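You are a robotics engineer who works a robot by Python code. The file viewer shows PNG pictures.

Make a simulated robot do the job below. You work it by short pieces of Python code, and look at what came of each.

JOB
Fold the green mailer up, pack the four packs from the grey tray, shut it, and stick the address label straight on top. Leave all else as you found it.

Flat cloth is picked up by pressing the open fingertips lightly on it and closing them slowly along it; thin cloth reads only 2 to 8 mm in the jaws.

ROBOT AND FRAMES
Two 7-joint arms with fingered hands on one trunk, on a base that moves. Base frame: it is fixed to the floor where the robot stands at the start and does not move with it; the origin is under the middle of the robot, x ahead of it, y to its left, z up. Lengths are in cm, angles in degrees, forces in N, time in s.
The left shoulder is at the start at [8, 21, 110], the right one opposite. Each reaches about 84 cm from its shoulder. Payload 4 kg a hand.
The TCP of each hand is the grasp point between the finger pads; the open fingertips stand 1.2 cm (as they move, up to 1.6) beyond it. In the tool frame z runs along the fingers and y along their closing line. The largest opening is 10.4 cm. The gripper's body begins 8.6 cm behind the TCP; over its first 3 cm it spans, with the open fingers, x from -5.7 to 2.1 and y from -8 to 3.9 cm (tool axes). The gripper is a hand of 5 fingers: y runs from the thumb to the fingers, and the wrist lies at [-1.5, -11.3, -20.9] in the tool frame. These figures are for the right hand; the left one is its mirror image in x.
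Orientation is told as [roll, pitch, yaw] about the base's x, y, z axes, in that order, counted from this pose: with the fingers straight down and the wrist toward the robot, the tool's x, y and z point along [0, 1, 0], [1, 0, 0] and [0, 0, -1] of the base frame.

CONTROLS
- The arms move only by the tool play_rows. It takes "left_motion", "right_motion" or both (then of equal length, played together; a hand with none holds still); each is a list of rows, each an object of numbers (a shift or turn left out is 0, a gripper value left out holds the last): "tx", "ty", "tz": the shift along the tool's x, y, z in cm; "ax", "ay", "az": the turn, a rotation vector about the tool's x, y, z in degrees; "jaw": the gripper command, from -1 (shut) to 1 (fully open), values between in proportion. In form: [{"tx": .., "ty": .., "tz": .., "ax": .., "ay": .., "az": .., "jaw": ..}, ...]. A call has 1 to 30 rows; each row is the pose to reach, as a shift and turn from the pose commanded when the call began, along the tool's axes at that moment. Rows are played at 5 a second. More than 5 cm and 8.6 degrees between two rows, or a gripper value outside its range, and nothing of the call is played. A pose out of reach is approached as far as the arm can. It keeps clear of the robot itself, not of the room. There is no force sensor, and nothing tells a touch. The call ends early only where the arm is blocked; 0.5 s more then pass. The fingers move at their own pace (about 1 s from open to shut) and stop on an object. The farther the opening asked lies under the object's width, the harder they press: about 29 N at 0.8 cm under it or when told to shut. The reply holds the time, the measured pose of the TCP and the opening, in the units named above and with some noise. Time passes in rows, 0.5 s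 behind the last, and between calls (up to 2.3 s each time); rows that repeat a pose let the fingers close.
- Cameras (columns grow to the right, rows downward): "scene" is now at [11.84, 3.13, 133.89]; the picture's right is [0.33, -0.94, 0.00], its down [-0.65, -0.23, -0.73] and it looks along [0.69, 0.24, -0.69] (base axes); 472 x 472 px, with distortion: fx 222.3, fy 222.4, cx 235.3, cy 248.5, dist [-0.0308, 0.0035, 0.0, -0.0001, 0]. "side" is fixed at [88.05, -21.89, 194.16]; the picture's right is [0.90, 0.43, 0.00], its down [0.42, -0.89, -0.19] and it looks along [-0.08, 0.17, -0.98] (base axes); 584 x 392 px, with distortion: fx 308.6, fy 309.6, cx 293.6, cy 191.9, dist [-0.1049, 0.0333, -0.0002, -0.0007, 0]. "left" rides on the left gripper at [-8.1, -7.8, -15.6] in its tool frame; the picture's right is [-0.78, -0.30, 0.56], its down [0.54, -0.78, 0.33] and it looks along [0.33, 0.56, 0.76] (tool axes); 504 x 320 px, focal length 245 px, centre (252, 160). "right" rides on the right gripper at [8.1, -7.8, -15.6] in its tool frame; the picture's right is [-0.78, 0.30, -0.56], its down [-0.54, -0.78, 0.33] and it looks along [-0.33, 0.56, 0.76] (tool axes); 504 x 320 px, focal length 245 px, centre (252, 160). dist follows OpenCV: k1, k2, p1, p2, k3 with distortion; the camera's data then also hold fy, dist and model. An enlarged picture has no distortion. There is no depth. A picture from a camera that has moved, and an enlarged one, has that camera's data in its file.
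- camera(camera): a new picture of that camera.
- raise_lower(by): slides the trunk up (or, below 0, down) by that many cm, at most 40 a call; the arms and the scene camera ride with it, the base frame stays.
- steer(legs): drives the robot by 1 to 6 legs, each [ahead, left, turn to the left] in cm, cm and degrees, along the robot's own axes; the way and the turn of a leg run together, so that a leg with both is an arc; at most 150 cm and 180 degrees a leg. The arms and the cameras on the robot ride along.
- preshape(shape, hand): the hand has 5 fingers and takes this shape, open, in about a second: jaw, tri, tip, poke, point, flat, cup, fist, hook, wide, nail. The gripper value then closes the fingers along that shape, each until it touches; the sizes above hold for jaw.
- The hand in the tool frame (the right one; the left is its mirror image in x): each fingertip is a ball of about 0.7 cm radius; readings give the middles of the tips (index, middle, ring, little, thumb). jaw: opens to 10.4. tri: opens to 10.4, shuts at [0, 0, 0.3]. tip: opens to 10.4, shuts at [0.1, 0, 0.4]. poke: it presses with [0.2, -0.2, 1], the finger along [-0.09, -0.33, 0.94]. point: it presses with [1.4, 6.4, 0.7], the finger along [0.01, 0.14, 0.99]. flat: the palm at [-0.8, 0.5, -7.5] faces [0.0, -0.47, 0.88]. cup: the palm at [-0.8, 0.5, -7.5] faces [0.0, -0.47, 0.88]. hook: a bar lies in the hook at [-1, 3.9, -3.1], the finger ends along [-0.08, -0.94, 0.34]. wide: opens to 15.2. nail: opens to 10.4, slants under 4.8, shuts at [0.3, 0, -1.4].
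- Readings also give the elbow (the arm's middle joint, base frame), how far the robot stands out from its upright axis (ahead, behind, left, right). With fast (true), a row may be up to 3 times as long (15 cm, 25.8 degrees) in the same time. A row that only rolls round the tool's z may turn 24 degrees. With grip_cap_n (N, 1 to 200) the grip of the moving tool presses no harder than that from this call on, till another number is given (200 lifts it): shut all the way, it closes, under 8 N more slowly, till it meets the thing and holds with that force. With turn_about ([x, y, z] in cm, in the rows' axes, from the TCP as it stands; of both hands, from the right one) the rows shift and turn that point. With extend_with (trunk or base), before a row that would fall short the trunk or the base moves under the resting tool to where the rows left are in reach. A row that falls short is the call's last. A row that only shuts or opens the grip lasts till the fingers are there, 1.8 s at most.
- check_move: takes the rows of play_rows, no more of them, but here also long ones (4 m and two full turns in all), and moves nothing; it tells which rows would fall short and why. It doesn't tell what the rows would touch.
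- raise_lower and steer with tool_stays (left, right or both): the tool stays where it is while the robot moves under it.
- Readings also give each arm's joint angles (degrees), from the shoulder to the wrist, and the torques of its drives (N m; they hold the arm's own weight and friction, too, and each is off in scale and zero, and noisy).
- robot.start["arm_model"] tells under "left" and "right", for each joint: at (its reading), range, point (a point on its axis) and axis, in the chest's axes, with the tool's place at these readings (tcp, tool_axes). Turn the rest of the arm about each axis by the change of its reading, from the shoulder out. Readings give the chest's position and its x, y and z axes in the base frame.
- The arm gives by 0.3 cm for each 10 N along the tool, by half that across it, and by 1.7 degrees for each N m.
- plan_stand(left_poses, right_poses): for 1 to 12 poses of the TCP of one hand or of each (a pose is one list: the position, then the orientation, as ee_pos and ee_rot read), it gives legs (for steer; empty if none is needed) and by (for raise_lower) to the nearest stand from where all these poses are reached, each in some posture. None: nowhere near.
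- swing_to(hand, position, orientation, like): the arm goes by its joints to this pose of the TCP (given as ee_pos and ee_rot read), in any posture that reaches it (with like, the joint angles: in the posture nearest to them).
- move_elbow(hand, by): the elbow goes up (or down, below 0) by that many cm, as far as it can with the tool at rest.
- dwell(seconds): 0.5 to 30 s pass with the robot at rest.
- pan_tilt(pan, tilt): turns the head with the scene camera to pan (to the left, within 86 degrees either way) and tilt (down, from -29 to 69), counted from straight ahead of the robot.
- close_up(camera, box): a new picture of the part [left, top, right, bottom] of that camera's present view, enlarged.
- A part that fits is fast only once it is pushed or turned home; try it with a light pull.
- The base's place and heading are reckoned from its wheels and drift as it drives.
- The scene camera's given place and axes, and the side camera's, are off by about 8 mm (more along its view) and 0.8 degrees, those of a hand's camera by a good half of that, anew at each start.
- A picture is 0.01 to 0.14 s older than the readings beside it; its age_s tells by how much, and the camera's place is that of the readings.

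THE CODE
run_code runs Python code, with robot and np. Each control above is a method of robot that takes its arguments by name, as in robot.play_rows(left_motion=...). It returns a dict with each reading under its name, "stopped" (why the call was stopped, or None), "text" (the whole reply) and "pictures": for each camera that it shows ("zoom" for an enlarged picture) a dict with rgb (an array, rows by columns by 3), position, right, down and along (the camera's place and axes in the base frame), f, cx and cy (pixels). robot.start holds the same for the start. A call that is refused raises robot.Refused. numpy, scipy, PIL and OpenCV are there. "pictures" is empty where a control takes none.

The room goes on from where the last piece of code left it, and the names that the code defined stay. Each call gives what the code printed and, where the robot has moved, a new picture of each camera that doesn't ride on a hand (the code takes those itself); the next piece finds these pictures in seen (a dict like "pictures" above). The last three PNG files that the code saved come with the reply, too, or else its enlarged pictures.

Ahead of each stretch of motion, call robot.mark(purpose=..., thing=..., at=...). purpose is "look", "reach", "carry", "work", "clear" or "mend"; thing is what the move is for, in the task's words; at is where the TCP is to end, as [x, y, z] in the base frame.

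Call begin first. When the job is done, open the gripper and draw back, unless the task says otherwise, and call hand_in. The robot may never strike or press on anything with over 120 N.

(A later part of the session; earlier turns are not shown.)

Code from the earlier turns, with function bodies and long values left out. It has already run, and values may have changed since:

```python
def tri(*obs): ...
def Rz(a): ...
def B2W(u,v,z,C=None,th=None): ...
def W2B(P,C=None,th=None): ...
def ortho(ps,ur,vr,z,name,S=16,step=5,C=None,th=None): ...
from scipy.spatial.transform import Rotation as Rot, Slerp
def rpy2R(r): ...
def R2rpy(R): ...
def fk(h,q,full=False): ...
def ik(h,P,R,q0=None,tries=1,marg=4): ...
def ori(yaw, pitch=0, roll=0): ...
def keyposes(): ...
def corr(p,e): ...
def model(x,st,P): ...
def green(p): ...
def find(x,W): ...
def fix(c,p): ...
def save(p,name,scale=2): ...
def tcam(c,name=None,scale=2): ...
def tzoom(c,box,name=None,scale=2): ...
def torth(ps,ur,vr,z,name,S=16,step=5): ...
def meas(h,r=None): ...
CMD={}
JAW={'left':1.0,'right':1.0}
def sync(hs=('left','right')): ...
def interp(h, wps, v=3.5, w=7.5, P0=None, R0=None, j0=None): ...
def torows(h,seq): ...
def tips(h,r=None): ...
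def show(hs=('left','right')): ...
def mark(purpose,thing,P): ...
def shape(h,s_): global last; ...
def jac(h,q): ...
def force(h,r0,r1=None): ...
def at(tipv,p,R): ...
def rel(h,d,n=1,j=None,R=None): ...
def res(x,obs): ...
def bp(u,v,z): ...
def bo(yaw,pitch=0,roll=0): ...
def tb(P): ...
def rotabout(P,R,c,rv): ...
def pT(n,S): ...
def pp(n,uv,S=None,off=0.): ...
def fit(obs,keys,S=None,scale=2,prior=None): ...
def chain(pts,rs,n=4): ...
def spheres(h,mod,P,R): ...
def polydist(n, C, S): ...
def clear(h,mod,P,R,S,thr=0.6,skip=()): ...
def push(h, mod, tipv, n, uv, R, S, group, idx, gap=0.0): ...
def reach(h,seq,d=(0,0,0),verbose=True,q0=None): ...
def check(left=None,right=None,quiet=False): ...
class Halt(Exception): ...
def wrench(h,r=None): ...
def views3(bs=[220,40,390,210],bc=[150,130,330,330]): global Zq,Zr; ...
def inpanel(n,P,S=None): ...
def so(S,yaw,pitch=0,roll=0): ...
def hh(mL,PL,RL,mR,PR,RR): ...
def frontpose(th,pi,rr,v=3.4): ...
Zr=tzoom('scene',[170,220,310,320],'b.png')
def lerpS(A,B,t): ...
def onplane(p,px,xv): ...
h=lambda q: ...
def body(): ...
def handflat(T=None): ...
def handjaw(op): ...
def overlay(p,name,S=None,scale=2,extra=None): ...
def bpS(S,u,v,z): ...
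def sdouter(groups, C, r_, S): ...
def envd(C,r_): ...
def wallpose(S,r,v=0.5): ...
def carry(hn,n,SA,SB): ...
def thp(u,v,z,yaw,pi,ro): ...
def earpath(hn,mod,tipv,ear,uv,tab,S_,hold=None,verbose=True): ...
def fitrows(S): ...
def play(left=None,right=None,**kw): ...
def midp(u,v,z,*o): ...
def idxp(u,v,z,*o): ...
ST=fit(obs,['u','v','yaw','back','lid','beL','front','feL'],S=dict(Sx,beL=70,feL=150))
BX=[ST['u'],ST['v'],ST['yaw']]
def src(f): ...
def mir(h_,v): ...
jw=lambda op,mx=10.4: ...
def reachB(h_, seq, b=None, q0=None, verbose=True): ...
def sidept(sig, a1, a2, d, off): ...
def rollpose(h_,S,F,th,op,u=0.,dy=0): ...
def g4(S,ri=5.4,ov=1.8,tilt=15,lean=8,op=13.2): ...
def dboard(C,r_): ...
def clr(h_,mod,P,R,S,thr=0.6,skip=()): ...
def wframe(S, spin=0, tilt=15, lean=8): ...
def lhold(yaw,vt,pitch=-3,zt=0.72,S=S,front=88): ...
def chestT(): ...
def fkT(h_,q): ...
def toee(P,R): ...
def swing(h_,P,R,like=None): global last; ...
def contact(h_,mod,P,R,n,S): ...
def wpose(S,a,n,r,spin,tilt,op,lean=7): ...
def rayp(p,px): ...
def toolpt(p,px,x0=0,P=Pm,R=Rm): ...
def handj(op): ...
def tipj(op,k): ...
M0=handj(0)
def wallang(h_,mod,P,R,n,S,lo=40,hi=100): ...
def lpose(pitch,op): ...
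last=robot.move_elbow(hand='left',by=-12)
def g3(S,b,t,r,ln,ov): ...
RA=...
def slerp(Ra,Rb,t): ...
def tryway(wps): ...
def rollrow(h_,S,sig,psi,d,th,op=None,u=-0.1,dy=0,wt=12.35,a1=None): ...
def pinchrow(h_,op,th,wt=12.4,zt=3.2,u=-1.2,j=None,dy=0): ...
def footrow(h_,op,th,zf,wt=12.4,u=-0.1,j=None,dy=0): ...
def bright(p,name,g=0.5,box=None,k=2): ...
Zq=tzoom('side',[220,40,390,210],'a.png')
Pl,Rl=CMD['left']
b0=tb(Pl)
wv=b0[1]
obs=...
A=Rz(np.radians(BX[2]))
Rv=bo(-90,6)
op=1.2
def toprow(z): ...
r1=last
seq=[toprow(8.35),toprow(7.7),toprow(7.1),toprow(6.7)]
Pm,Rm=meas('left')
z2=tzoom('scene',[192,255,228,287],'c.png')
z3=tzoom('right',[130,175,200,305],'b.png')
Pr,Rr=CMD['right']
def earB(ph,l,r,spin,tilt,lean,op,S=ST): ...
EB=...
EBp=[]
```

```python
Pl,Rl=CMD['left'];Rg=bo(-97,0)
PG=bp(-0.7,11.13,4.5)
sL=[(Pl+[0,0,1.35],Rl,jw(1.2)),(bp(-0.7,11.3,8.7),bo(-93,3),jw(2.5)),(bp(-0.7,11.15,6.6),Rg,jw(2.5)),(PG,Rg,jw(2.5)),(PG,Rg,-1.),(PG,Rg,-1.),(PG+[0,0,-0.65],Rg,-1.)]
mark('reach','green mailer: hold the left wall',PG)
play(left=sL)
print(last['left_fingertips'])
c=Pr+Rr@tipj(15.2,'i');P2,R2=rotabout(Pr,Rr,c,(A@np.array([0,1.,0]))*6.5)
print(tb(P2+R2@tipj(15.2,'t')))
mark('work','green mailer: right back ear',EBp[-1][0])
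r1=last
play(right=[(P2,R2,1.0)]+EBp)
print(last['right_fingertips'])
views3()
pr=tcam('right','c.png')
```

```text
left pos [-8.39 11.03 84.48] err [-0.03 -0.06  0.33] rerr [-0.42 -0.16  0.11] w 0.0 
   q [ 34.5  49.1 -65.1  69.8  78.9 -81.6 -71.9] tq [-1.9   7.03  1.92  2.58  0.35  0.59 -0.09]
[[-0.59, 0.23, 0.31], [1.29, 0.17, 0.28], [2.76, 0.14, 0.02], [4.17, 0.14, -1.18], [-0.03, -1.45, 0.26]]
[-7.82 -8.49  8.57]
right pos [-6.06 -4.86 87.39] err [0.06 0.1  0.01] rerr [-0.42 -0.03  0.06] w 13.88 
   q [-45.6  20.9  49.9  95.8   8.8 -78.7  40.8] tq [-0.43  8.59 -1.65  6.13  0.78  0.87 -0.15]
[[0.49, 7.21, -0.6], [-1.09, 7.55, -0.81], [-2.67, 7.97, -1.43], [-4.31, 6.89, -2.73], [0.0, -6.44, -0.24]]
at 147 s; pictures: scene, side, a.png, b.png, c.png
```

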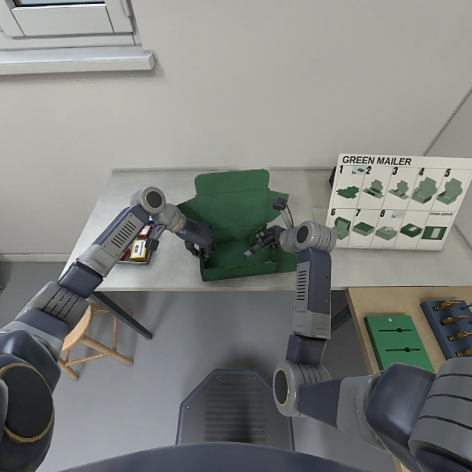

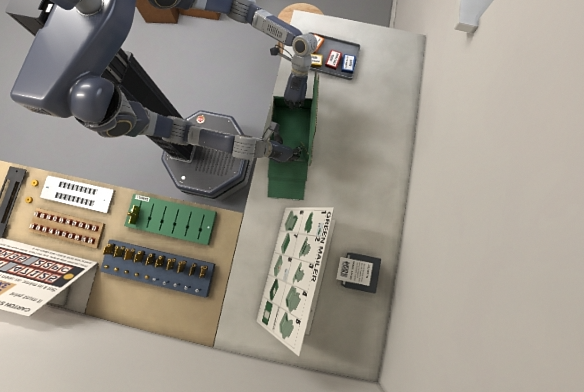

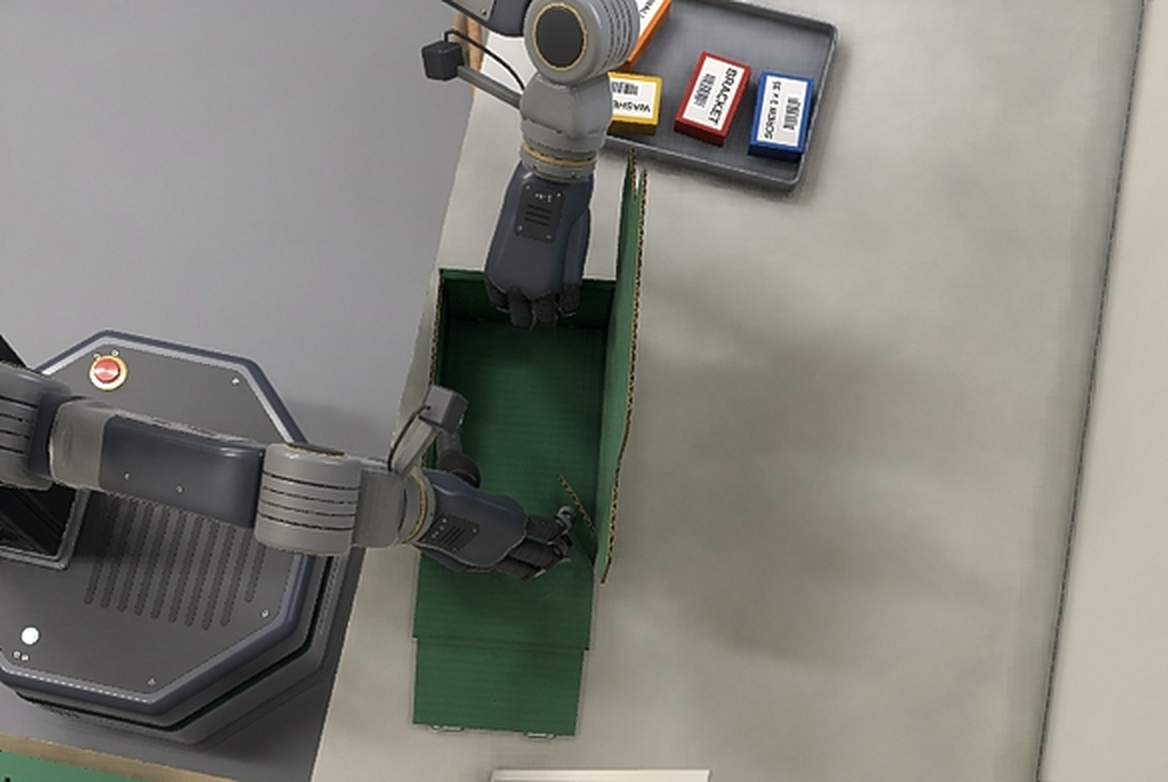

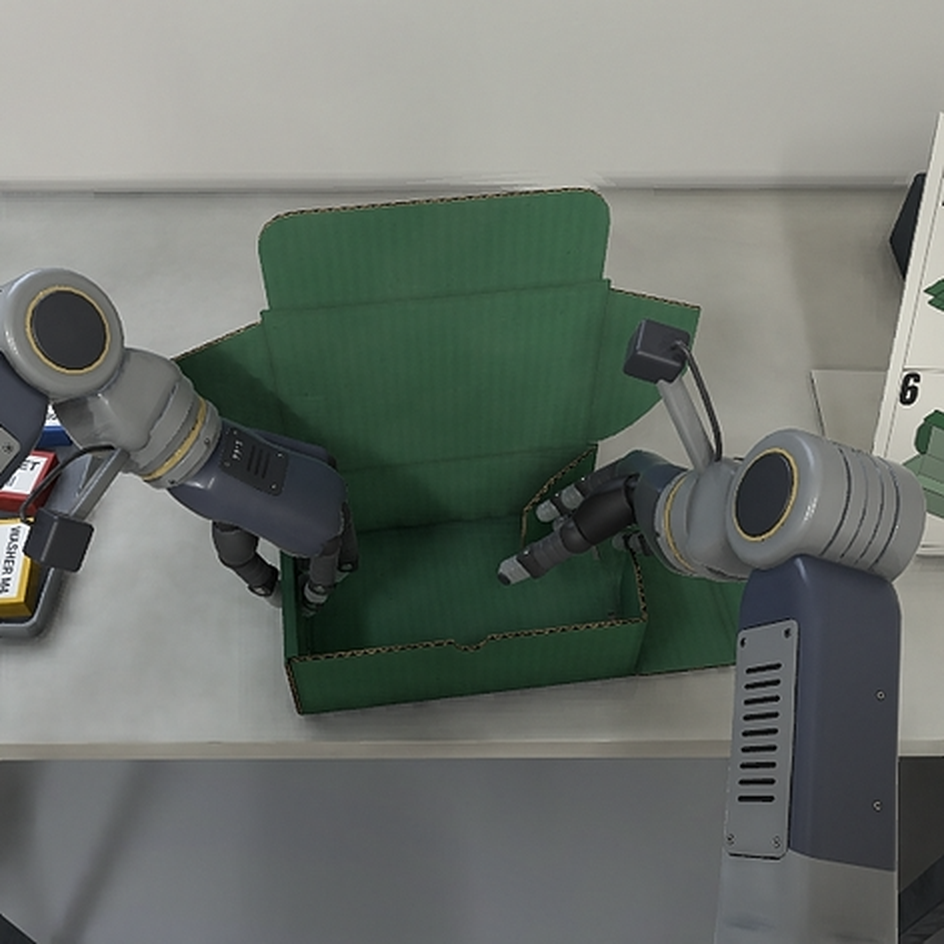

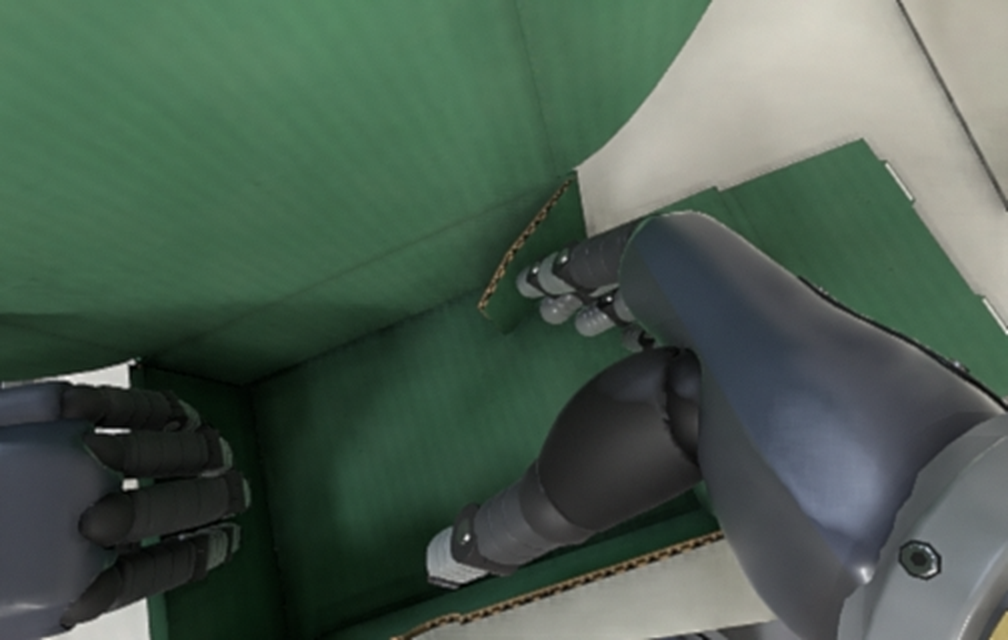

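```python
obs=[(Zq,(576,735),'inR',(6.75,-26.05)),(Zq,(413,723),'inR',(-6.8,-26.05)),(Zq,(440,268),'sideL',(-7.45,18.55)),(Zq,(616,281),'sideL',(7.4,18.55)),(Zq,(631,151),'wingL',(25.8,16.5)),(Zq,(589,648),'sideR',(7.4,-18.55)),
(Zr,(699,308),'wingR',(25.8,-16.5)),(Zr,(595,444),'back',(14.35,-11.2)),(Zr,(644,619),'front',(-14.45,-11.2)),(Zr,(291,660),'front',(-14.45,11.2)),(Zr,(524,509),'beR',(12.55,-18.1)),(Zq,(560,476),'beR',(12.55,-18.1)),(Zr,(637,553),'feR',(-12.7,-18.1))]
ST.update(beR=145);ST.update(fit(obs,['u','v','yaw','back','lid','front','beR','feR']));BX[:]=[ST['u'],ST['v'],ST['yaw']];A=Rz(np.radians(BX[2]))
Pr,Rr=CMD['right'];mod=handj(10);print(tb(Pr+Rr@tipj(10,'i')),clr('right',mod,Pr,Rr,ST,0.8))
EB2=[]
for ph,sp in ((158,2),(166,4),(173,6)):
    S2=dict(ST,beR=ph);R=Rz(np.radians(-sp))@Rr
    P=push('right',mod,tipj(10,'i'),'beR',(7.35+4.9,-11.2-4.7),R,S2,['beR'],np.arange(26,78));EB2.append((P,R,JAW['right']))
    print(ph,tb(P+R@tipj(10,'i')).round(2),contact('right',mod,P,R,'beR',S2),clr('right',mod,P,R,S2,0.7))
```

```text
{'u': -6.12, 'v': 0.13, 'yaw': 7.74, 'back': 88.01, 'lid': 0.72, 'front': 91.54, 'beR': 147.79, 'feR': 78.78} res [-1.5 -0.8  0.6 -0.4 -1.1  0.5 -1.  -0.6  2.7 -2.  -1.  -0.  -0.9  3.5  1.1 -0.2  1.8 -0.6  0.6  0.1 -0.7 -1.1 -1.5 -0.2  0.2 -4.8]
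[ 4.16 -7.35  4.98] {'feR': (0.17, 72), 'beR': (-0.03, 38)}
158 [ 5.   -7.15  4.88] (38, array([ 12.2, -15.9,  -0.8]), True) {'feR': (0.56, 71), 'beR': (0.0, 38)}
166 [ 5.59 -6.84  4.86] (38, array([ 12.2, -15.9,  -0.8]), True) {'beR': (0.0, 38)}
173 [ 6.13 -6.63  4.85] (38, array([ 12.3, -15.9,  -0.8]), True) {'back': (0.57, 38), 'lid': (0.67, 34), 'beR': (0.0, 38)}
at 147 s; pictures: none, as the robot has not moved
```

```python
Pl,Rl=CMD['left']
S2=dict(ST,beR=176);R=Rz(np.radians(-7))@Rr
P=push('right',mod,tipj(10,'i'),'beR',(7.35+4.9,-11.2-4.7),R,S2,['beR'],np.arange(26,78))+A@[0.15,0,0]
seqR=[(Pr,Rr,JAW['right'])]+EB2[:2]+[(P,R,JAW['right'])]
play(left=[(Pl+[0,0,-0.5],Rl,-1.)],right=seqR)
views3()
pr=tcam('right','c.png')
```

```text
left pos [-8.12 10.97 84.58] err [ 0.24 -0.12  0.93] rerr [-0.72 -0.24  0.21] w 0.06 
   q [ 34.2  49.1 -64.9  69.3  78.9 -81.2 -72.2] tq [-0.75  5.49 -0.76  0.45 -0.81 -0.58 -0.18]
right pos [-3.76 -3.2  87.13] err [-0.12  0.06 -0.11] rerr [-0.5   0.07  0.2 ] w 10.23 
   q [-48.   24.   48.8  92.    1.4 -73.6  50. ] tq [-0.16  8.18 -1.43  5.65  0.43  1.41 -0.09]
at 148 s; pictures: scene, side, a.png, b.png, c.png
```

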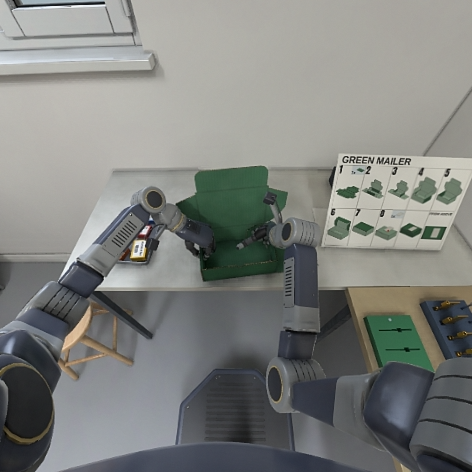

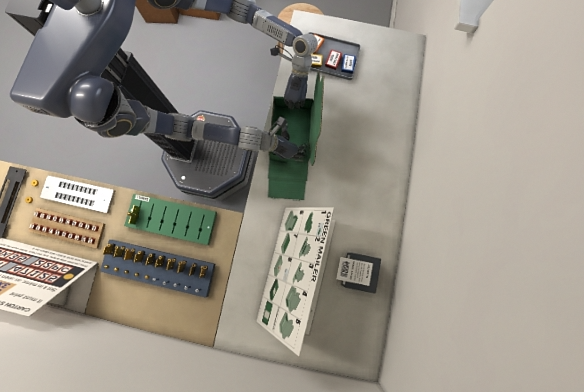

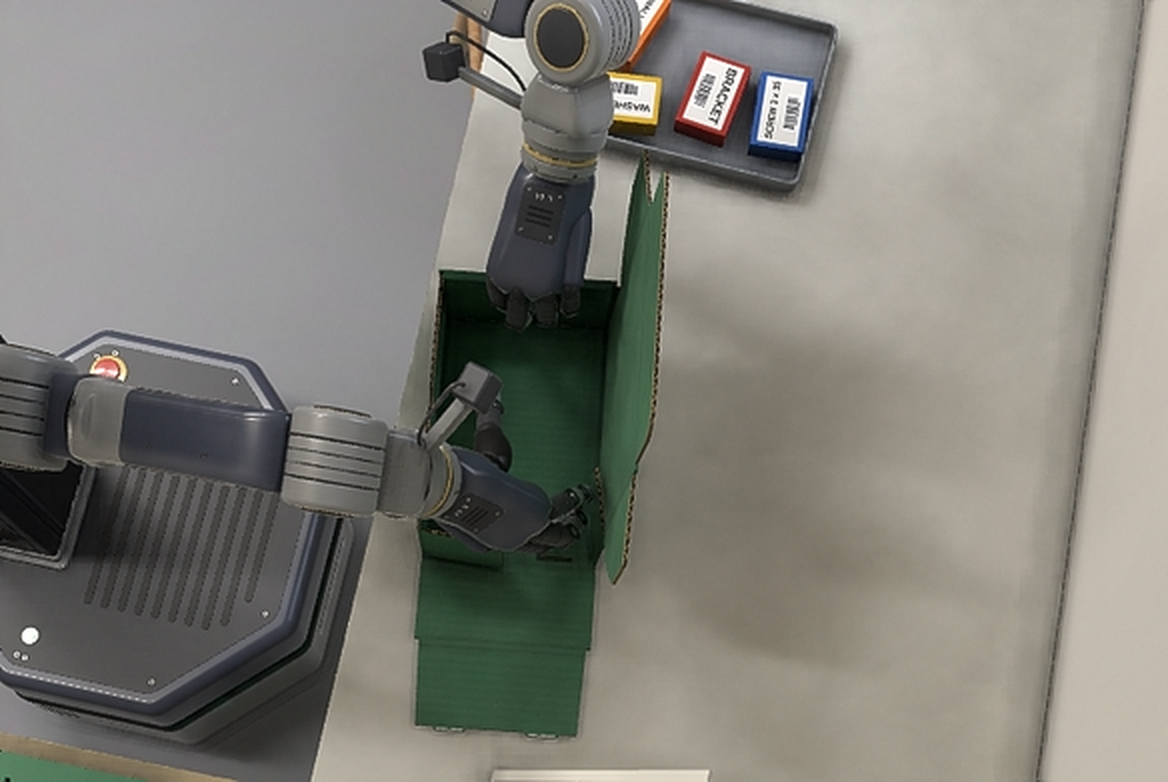

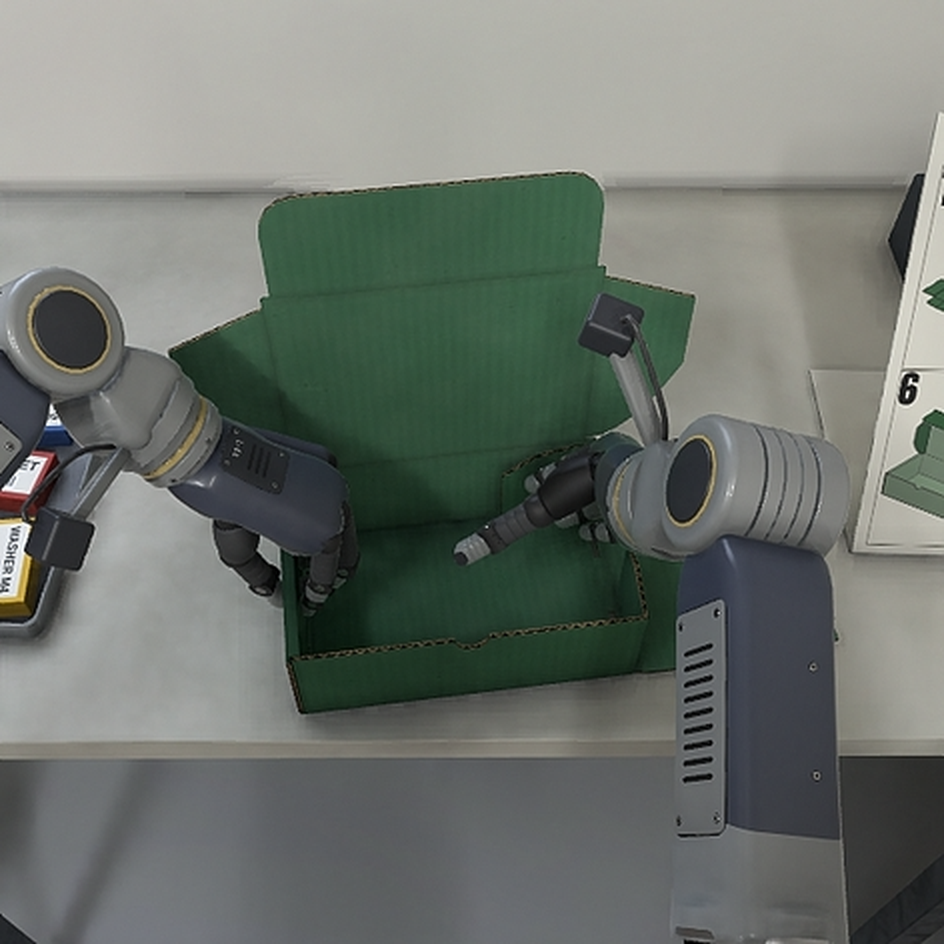

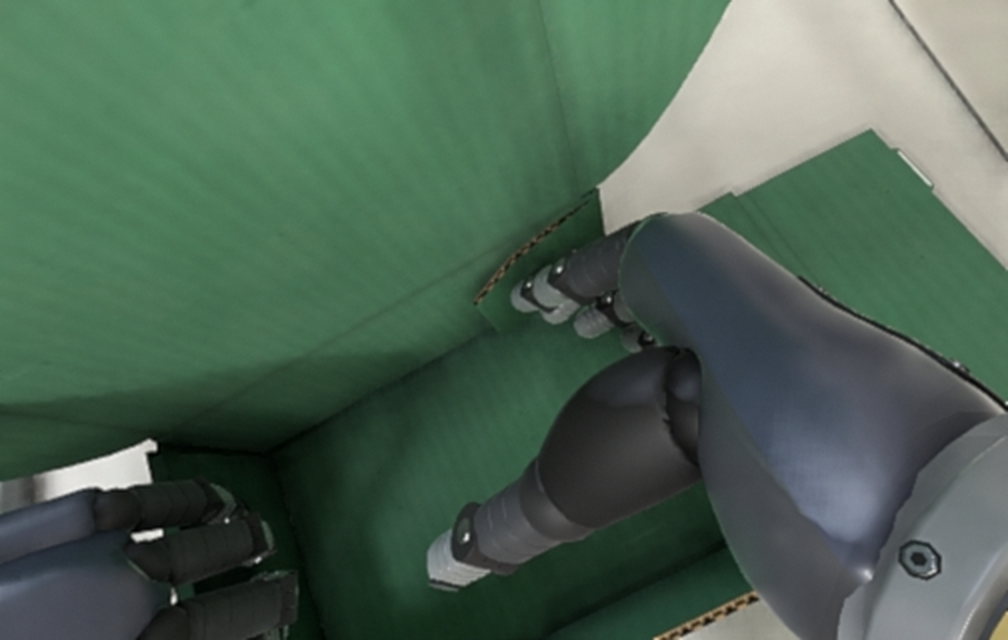

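```python
ST.update(back=84.5,lid=0,feR=81,u=-6.05,yaw=7.9);BX[:]=[ST['u'],ST['v'],ST['yaw']];A=Rz(np.radians(BX[2]))
Pr,Rr=CMD['right'];mod=handj(10);jr=JAW['right'];retR=[]
for ph,r in ((160,5.0),(142,5.2),(124,5.5),(106,5.9),(92,6.3)):
    S2=dict(ST,beR=ph);P=push('right',mod,tipj(10,'i'),'beR',(7.35+r,-11.2-3.9),Rr,S2,['beR'],np.arange(26,78));retR.append((P,Rr,jr))
    print(ph,tb(P+Rr@tipj(10,'i')).round(2),clr('right',mod,P,Rr,S2,0.5))
retR.append((retR[-1][0]+A@[-0.3,-1.4,3.2],Rr,jr))
Pl,Rl=CMD['left'];Pm,Rm=meas('left')
dY=-16;Q=Rz(np.radians(dY));sh=np.array([-2.6,0.8,0])
SB=dict(ST);c=np.array([ST['u'],ST['v'],0]);c2=Q@(c-Pm*[1,1,0])+Pm*[1,1,0]+sh;SB.update(u=c2[0],v=c2[1],yaw=ST['yaw']+dY,beR=85);print(c2,pp('inR',[(-7.1,-19.2),(-6.8,-26.05),(6.75,-26.05)],SB))
def thumbpush(S,sig,o,op=4.5,u=-5.3,d=3.6,gap=0):
    psi=sig**2/420;S2=dict(S,sideR=sig,rimR=psi*0.8,inR=psi*0.2,feR=90 if sig>35 else 82,beR=90 if sig>35 else 85);R=so(S,*o);mod=handj(op)
    P=push('right',mod,tipj(op,'t'),'inR',(u,-19.2-d),R,S2,['inR','rimR','sideR'],np.arange(len(mod)-11,len(mod)),gap);return (P,R,jw(op,15.2)),S2,mod
SC=[(0,(19,58)),(11,(24,56)),(24,(30,53)),(38,(37,50)),(52,(44,46)),(66,(51,43)),(79,(58,40)),(89,(64,38))]
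SCp=[]
for sg_,o in SC:
    x,S2,m_=thumbpush(SB,sg_,o);SCp.append(x);C,r_=spheres('right',m_,x[0],x[1])
    print(sg_,(x[0]+x[1]@tipj(4.5,'t')).round(1),'wrist',C[20].round(0),clr('right',m_,x[0],x[1],S2,1.0))
reachB('right',SCp)
mvL=interp('left',[(Pm+[0,0,0.0],Rl,-1),(Pm+sh,Q@Rl,-1,4),(Pm+sh+[0,0,-0.8],Q@Rl,-1)]);reachB('left',mvL);print(check(left=mvL))
```

```text
160 [ 5.73 -7.82  5.08] {'beR': (0.0, 38)}
142 [ 4.82 -8.63  5.37] {'feR': (0.45, 76), 'beR': (-0.0, 38)}
124 [ 4.2  -9.7   5.73] {'feR': (0.21, 77), 'beR': (0.0, 38)}
106 [  3.96 -10.91   6.15] {'beR': (0.0, 38)}
92 [  4.05 -11.88   6.55] {'beR': (0.0, 38)}
[-11.72   0.78   0.  ] [[-21.45 -17.23  80.2 ]
 [-22.12 -24.05  80.2 ]
 [ -8.7  -25.96  80.2 ]]
0 [-20.2 -21.   78.8] wrist [-42. -27.  83.] {'inR': (-0.01, 89)}
11 [-20.2 -21.1  81. ] wrist [-41. -29.  86.] {'inR': (0.03, 89)}
24 [-20.1 -20.5  83.8] wrist [-40. -30.  90.] {'inR': (0.02, 89)}
38 [-19.9 -19.1  86.7] wrist [-38. -31.  94.] {'inR': (0.02, 93)}
52 [-19.6 -17.1  88.9] wrist [-36. -31.  98.] {'inR': (0.02, 93)}
66 [-19.3 -14.6  90.6] wrist [-33. -30. 100.] {'inR': (0.02, 93)}
79 [-18.9 -11.8  91.5] wrist [-31. -28. 102.] {'inR': (0.02, 93)}
89 [-18.5  -9.5  91.6] wrist [-28. -27. 103.] {'inR': (0.02, 93)}
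right err [0. 0. 0. 0. 0. 0. 0. 0.] q0 [-23. -35.  20.  88.  -5.  41.  15.] qN [-96. -63.  59. 113. -44.  14.  92.]
left err [0. 0. 0. 0. 0. 0.] q0 [ 33.  49. -64.  69.  78. -82. -72.] qN [ 31.  48. -61.  67.  78. -92. -86.]
True
at 148 s; pictures: scene, side
```

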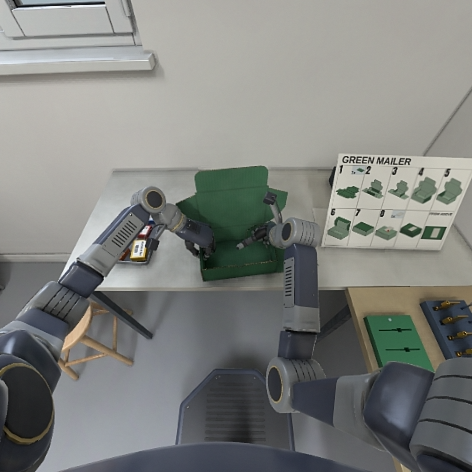

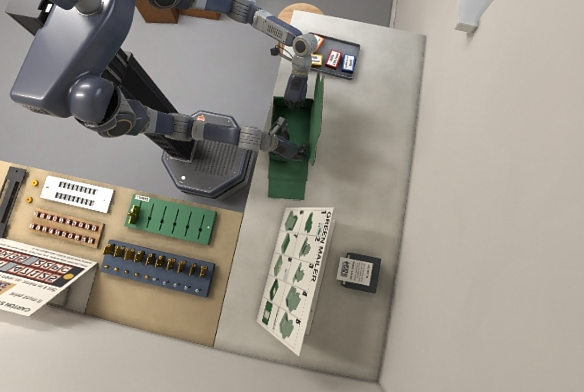

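```python
sh=np.array([-1.6,0.8,0]);c2=Q@(c-Pm*[1,1,0])+Pm*[1,1,0]+sh;SB.update(u=c2[0],v=c2[1])
SCp=[thumbpush(SB,sg_,o)[0] for sg_,o in SC]
j45=jw(4.5,15.2);R0_=SCp[0][1];fwd=np.array([np.cos(np.radians(10)),np.sin(np.radians(10)),0])
PH0=SCp[0][0]-fwd*3.9+[0,0,3.0]
trR=interp('right',[(np.array([-12.5,-15.5,92.5]),slerp(Rr,R0_,0.45),jw(7,15.2)),(PH0+[0,0,2.5],slerp(Rr,R0_,0.9),j45),(PH0,R0_,j45)],v=4.2,w=8.3,P0=retR[-1][0],R0=Rr,j0=jr)
rollR=[rollrow('right',SB,*k,u=0.1)[0] for k in RA]
rollR=[(x[0],x[1],jw((x[2]+1)*5.2,15.2)) for x in rollR]
allR=retR[-1:]+trR[1::2]+[trR[-1]]+SCp+rollR[::2]+[rollrow('right',SB,90,156,4.2,0,u=0.1)[0]]
print(len(allR),robot.check_move(right_motion=torows('right',allR))['text'][:400])
for x in rollR[:2]: print(clr('right',handj(3.2),x[0],x[1],dict(SB,sideR=40),0.5),spheres('right',M0,x[0],x[1])[0][20].round(0))
print(len(trR))
```

```text
22 right hand would fall short: row 19, 20, 21, 22 (row 19: joint 1 at its end (1 is at the shoulder); short by 4.1 cm and 1.0 degrees; another posture of the arm reaches the last pose; with extend_with the robot looks for a place from which the rows are in reach)
right fingertips at the last pose, as now bent (base frame): [[61.8, 12.5, 83.7], [63.4, 13.1, 83.7], [65.1, 13.3, 84.1], [66.5, 12.9, 85.
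{'inR': (-0.82, 50)} [-17. -45.  95.]
{} [-16. -43.  97.]
12
at 148 s; pictures: scene, side
```

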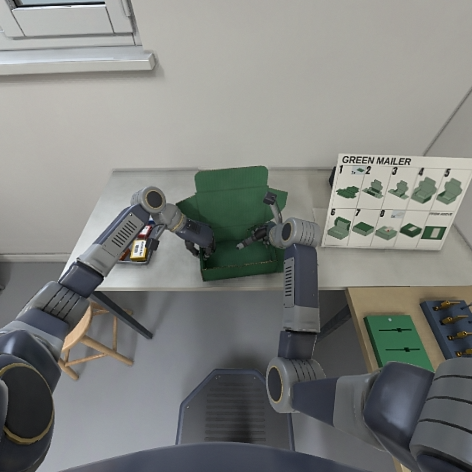

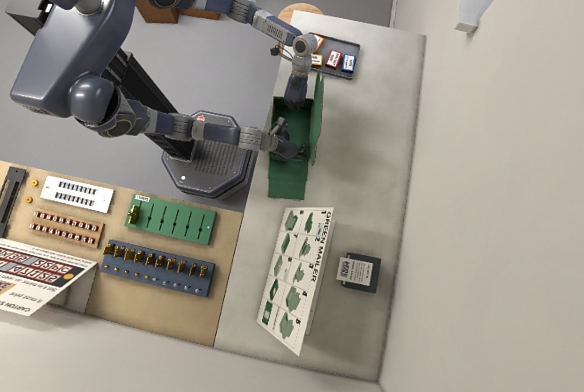

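```python
za=tzoom('side',[180,195,250,305],'a.png');zb=tzoom('scene',[350,280,472,375],'b.png')
```

```text
at 148 s; pictures: a.png, b.png
```

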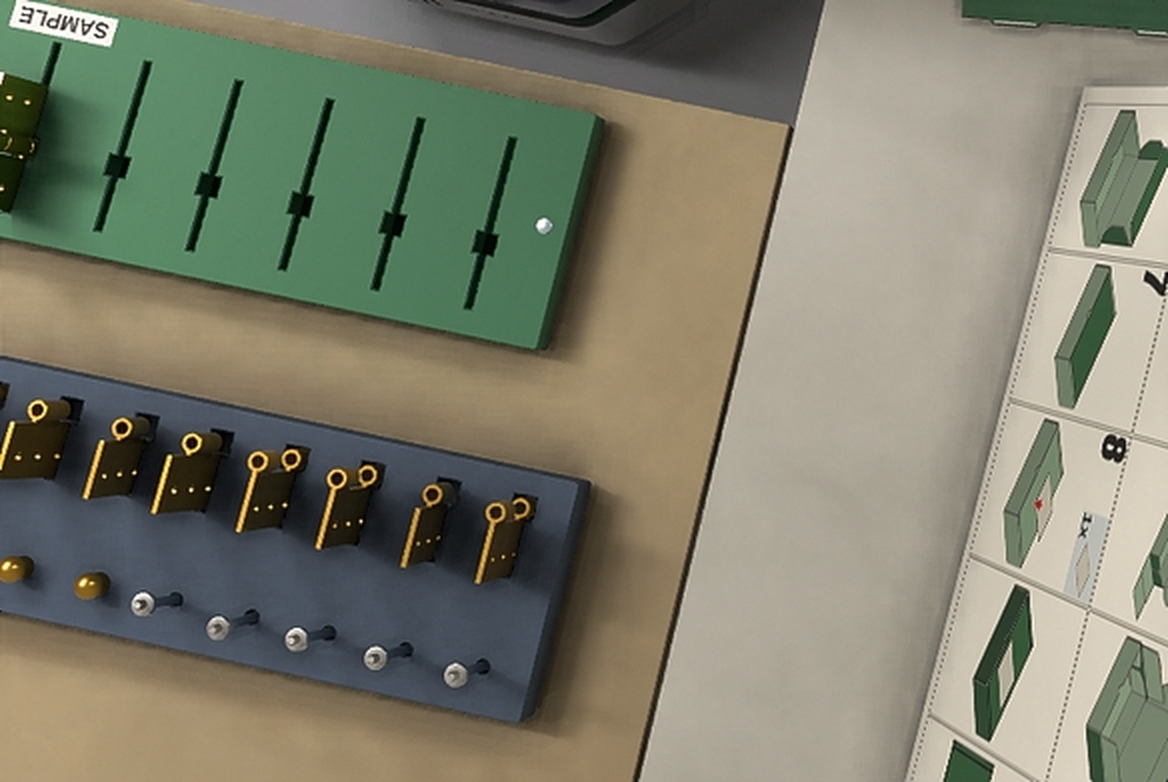

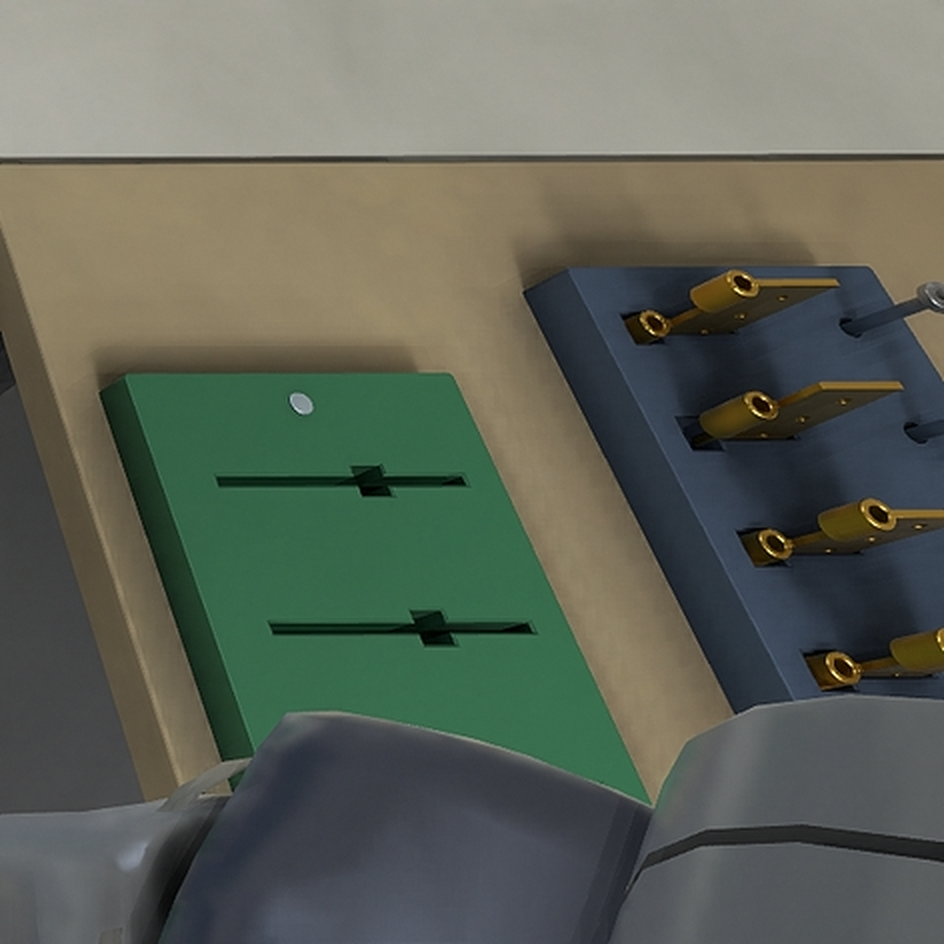

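```python
def tri2(*o): 
    X,e=tri(*[(p,px[0]/2-.25,px[1]/2-.25) for p,px in o]);return X.round(2),e
print('green',tri2((za,(596,115)),(zb,(128,374))),tri2((za,(538,349)),(zb,(453,374))))
print('blue',tri2((za,(578,482)),(zb,(570,267))),'hinge',tri2((za,(496,512)),(zb,(740,284))),tri2((za,(433,494)),(zb,(758,406))))
def dsec(C,r_):
    B=[([-200,-120,70],[-16.5,-33.5,80.1]),([-57,-46.5,80],[-25,-34.5,82.6]),([-62,-64,80],[-21,-51,83.6]),([-62,-62,80],[-23,-52.5,88.5])]
    return min((np.linalg.norm(np.maximum(0,np.maximum(np.array(a)-C,C-np.array(b))),axis=1)-r_).min() for a,b in B)
OP=3.8
for yw,pt in ((78,42),(70,40),(84,40)):
    x,S2,m_=thumbpush(SB,0,(yw,pt),OP,-5.5,5.0);C,r_=spheres('right',m_,x[0]-[0,0,0.4],x[1])
    print(yw,pt,(x[0]+x[1]@tipj(OP,'t')).round(1),'wrist',C[20].round(0),clr('right',m_,x[0]-[0,0,0.4],x[1],S2,1.2),round(dsec(C,r_),1))
    Q_,E=reachB('right',[x]);print(fkT('right',Q_[0])[2][3].round(0))
```

```text
green (array([-26.69, -36.34,  82.13]), [0.07, 0.07]) (array([-26.61, -48.76,  82.02]), [0.13, 0.13])
blue (array([-22.65, -54.72,  82.76]), [0.08, 0.08]) hinge (array([-25.07, -56.5 ,  87.23]), [0.05, 0.05]) (array([-28.88, -56.52,  85.34]), [0.06, 0.06])
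78 42 [-19.6 -22.4  78.1] wrist [-25. -42.  88.] {'sideR': (1.05, 38), 'rimR': (0.53, 38), 'inR': (0.13, 38), 'table': (0.36, 51)} 0.2
right err [0.] q0 [ -90.  -21.  109.   68.   98.  -93. -105.] qN [ -90.  -21.  109.   68.   98.  -93. -105.]
[-52. -30.  94.]
70 40 [-19.6 -22.4  77.8] wrist [-28. -41.  88.] {'sideR': (0.83, 38), 'rimR': (0.23, 38), 'inR': (-0.32, 38), 'table': (-0.12, 51)} 0.4
right err [0.] q0 [ -76.  -15.  102.   74.   92.  -89. -102.] qN [ -76.  -15.  102.   74.   92.  -89. -102.]
[-54. -27.  93.]
84 40 [-19.6 -22.4  78. ] wrist [-23. -42.  88.] {'sideR': (0.83, 38), 'rimR': (0.28, 38), 'inR': (-0.12, 38), 'table': (0.28, 51)} 1.2
right err [0.] q0 [ -97.  -24.  111.   65.   99.  -95. -106.] qN [ -97.  -24.  111.   65.   99.  -95. -106.]
[-51. -32.  94.]
at 148 s; pictures: none, as the robot has not moved
```

```python
def dsec(C,r_):
    B=[([-200,-120,70],[-16.5,-33.5,80.1]),([-57,-49,80],[-26.3,-36,82.2]),([-62,-68,80],[-22.3,-54.3,83]),([-62,-64,80],[-24,-55.5,87.5])]
    return min((np.linalg.norm(np.maximum(0,np.maximum(np.array(a)-C,C-np.array(b))),axis=1)-r_).min() for a,b in B)
OP=4.4;jO=jw(OP,15.2)
def scoop(S):
    SC=[(0,5.6,42),(10,5.5,42),(22,5.2,42),(35,4.9,41),(48,4.6,39),(61,4.3,36),(74,4.0,33),(84,3.8,30),(91,3.8,28)]
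    out=[]
    for sg_,d,pt in SC:
        x,S2,m_=thumbpush(S,sg_,(88,pt),OP,-5.5+sg_/60,d);out.append(x);C,r_=spheres('right',m_,x[0],x[1])
        print(sg_,(x[0]+x[1]@tipj(OP,'t')).round(1),'wrist',C[20].round(0),clr('right',m_,x[0],x[1],S2,0.8),round(dsec(C,r_),1))
    return out
SCp=scoop(SB);R0_=SCp[0][1];AB=Rz(np.radians(SB['yaw']))
PH0=SCp[0][0]+AB@[0,-2.6,3.2]
trR=interp('right',[(np.array([-9.5,-16.5,92.5]),slerp(Rr,R0_,0.35),jw(7,15.2)),(np.array([-15.5,-21.5,89.5]),slerp(Rr,R0_,0.8),jO),(PH0,R0_,jO)],v=4.2,w=8.3,P0=retR[-1][0],R0=Rr,j0=jr)
print(len(trR),[(round(float(dboard(*spheres('right',handj(7),x[0],x[1])).min()),1)) for x in trR])
allR=retR[-1:]+trR+SCp[::2]+rollR[::2]+[rollrow('right',SB,90,156,4.2,0,u=0.1)[0]]
print(len(allR),robot.check_move(right_motion=torows('right',allR))['text'][:300])
Q_,E=reachB('right',allR);print(Q_[:,:3].round())
```

```text
0 [-19.7 -23.   78.4] wrist [-22. -43.  89.] {'inR': (-0.01, 89)} 2.9
10 [-19.5 -23.   81.1] wrist [-22. -43.  91.] {'inR': (-0.02, 89)} 5.4
22 [-19.2 -22.1  84.1] wrist [-21. -42.  94.] {'inR': (0.02, 89)} 8.3
35 [-18.7 -20.5  87. ] wrist [-21. -41.  97.] {'inR': (0.02, 93)} 11.4
48 [-18.2 -18.4  89.1] wrist [-20. -38. 100.] {'inR': (0.02, 93)} 14.4
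61 [-17.6 -15.9  90.7] wrist [-20. -35. 103.] {'inR': (0.02, 93)} 17.1
74 [-17.  -13.1  91.6] wrist [-19. -32. 105.] {'inR': (0.02, 93)} 19.5
84 [-16.5 -10.8  91.8] wrist [-18. -29. 106.] {'inR': (0.02, 93)} 21.4
91 [-16.2  -9.2  91.8] wrist [-18. -27. 107.] {'inR': (0.02, 93)} 22.6
16 [12.1, 11.5, 11.0, 10.7, 10.5, 10.4, 10.5, 10.8, 11.2, 11.7, 12.3, 13.0, 13.8, 14.4, 15.1, 15.9]
28 every row is in reach
right fingertips at the last pose, as now bent (base frame): [[61.8, 12.5, 83.7], [63.4, 13.1, 83.7], [65.1, 13.3, 84.1], [66.5, 12.9, 85.8], [63.4, 1.5, 83.9]]
right err [0. 0. 0. 0. 0. 0. 0. 0. 0. 0. 0. 0. 0. 0. 0. 0. 0. 0. 0. 0. 0. 0. 0. 0. 0. 0. 0. 0.] q0 [-38.  26.  49. 102.   6. -88.  42.] qN [ 29.  26. -39.  87.  51. -93. -64.]
[[-38.  26.  49.]
 [-36.  22.  49.]
 [-33.  19.  49.]
 [-29.  16.  48.]
 [-26.  14.  48.]
 [-22.  13.  48.]
 [-18.  13.  47.]
 [-14.  12.  47.]
 [-10.  13.  47.]
 [ -6.  13.  46.]
 [ -2.  15.  45.]
 [  1.  16.  44.]
 [  5.  18.  42.]
 [ 19.  18.  26.]
 [ 38.  17.   4.]
 [ 54.  19. -18.]
 [ 65.  22. -35.]
 [ 62.  20. -35.]
 [ 61.  19. -32.]
 [ 56.  17. -32.]
 [ 48.  18. -35.]
 [ 41.  19. -37.]
 [ 52.  29. -27.]
 [ 48.  25. -26.]
 [ 42.  22. -28.]
 [ 38.  20. -28.]
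 [ 36.  20. -31.]
 [ 29.  26. -39.]]
at 148 s; pictures: scene, side
```

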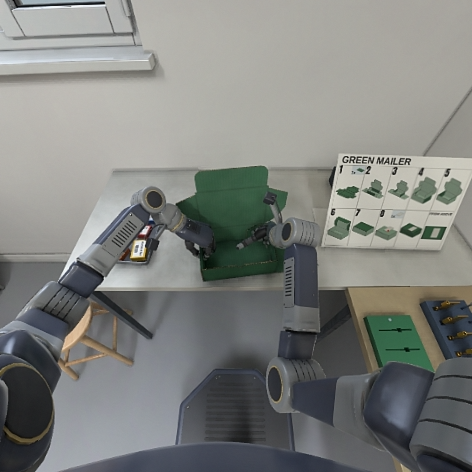

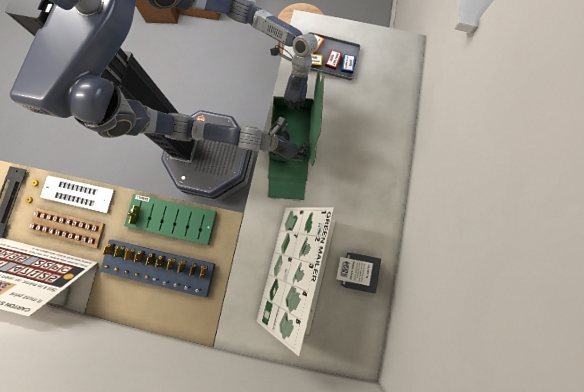

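```python
Pl,Rl=CMD['left'];Pm,Rm=meas('left');Pb=Pl+[0,0,0.9]
seqR=retR+trR;n=len(seqR);K=6
seqL=[(Pl,Rl,-1.)]*(n-K-2)+[(Pb,Rl,-1.)]+[(Pb+sh*(k/K),Rz(np.radians(dY*k/K))@Rl,-1.) for k in range(1,K+1)]+[(Pb+sh+[0,0,-0.8],Q@Rl,-1.)]
ok=True
for i in range(5,n):
    t=np.clip((i-(n-K-2))/K,0,1);S2=lerpS(dict(ST,beR=85),SB,t);c_=clr('right',handj((seqR[i][2]+1)*7.6),seqR[i][0],seqR[i][1],S2,1.5)
    if c_: print(i,c_)
    if i>6 and any(v[0]<0.6 for v in c_.values()): ok=False
if ok:
    mark('reach','green mailer: right side panel',PH0)
    play(left=seqL,right=seqR)
    print(last['left_fingertips'])
    views3([210,50,380,220],[150,130,330,330])
```

```text
21 {'inR': (1.03, 93)}
left pos [-9.76 11.6  84.52] err [ 0.2  -0.29  0.77] rerr [-0.7  -0.16  0.21] w 0.0 
   q [ 31.9  51.8 -65.7  65.3  83.2 -89.2 -86.1] tq [-0.67  6.33 -0.79  0.75 -1.02 -0.3  -0.22]
right pos [-19.64 -23.75  83.93] err [ 0.03 -0.16  0.15] rerr [-0.  -0.   0.3] w 4.38 
   q [  58.2   20.9  -23.5   64.    82.7 -115.4 -102.9] tq [ 0.15  7.91  1.41  5.24  1.03 -0.37 -0.01]
[[-0.55, 0.58, 0.45], [1.16, 0.07, 0.26], [2.58, -0.38, -0.05], [4.17, 0.14, -1.18], [-0.48, -1.32, 0.24]]
at 153 s; pictures: scene, side, a.png, b.png
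```

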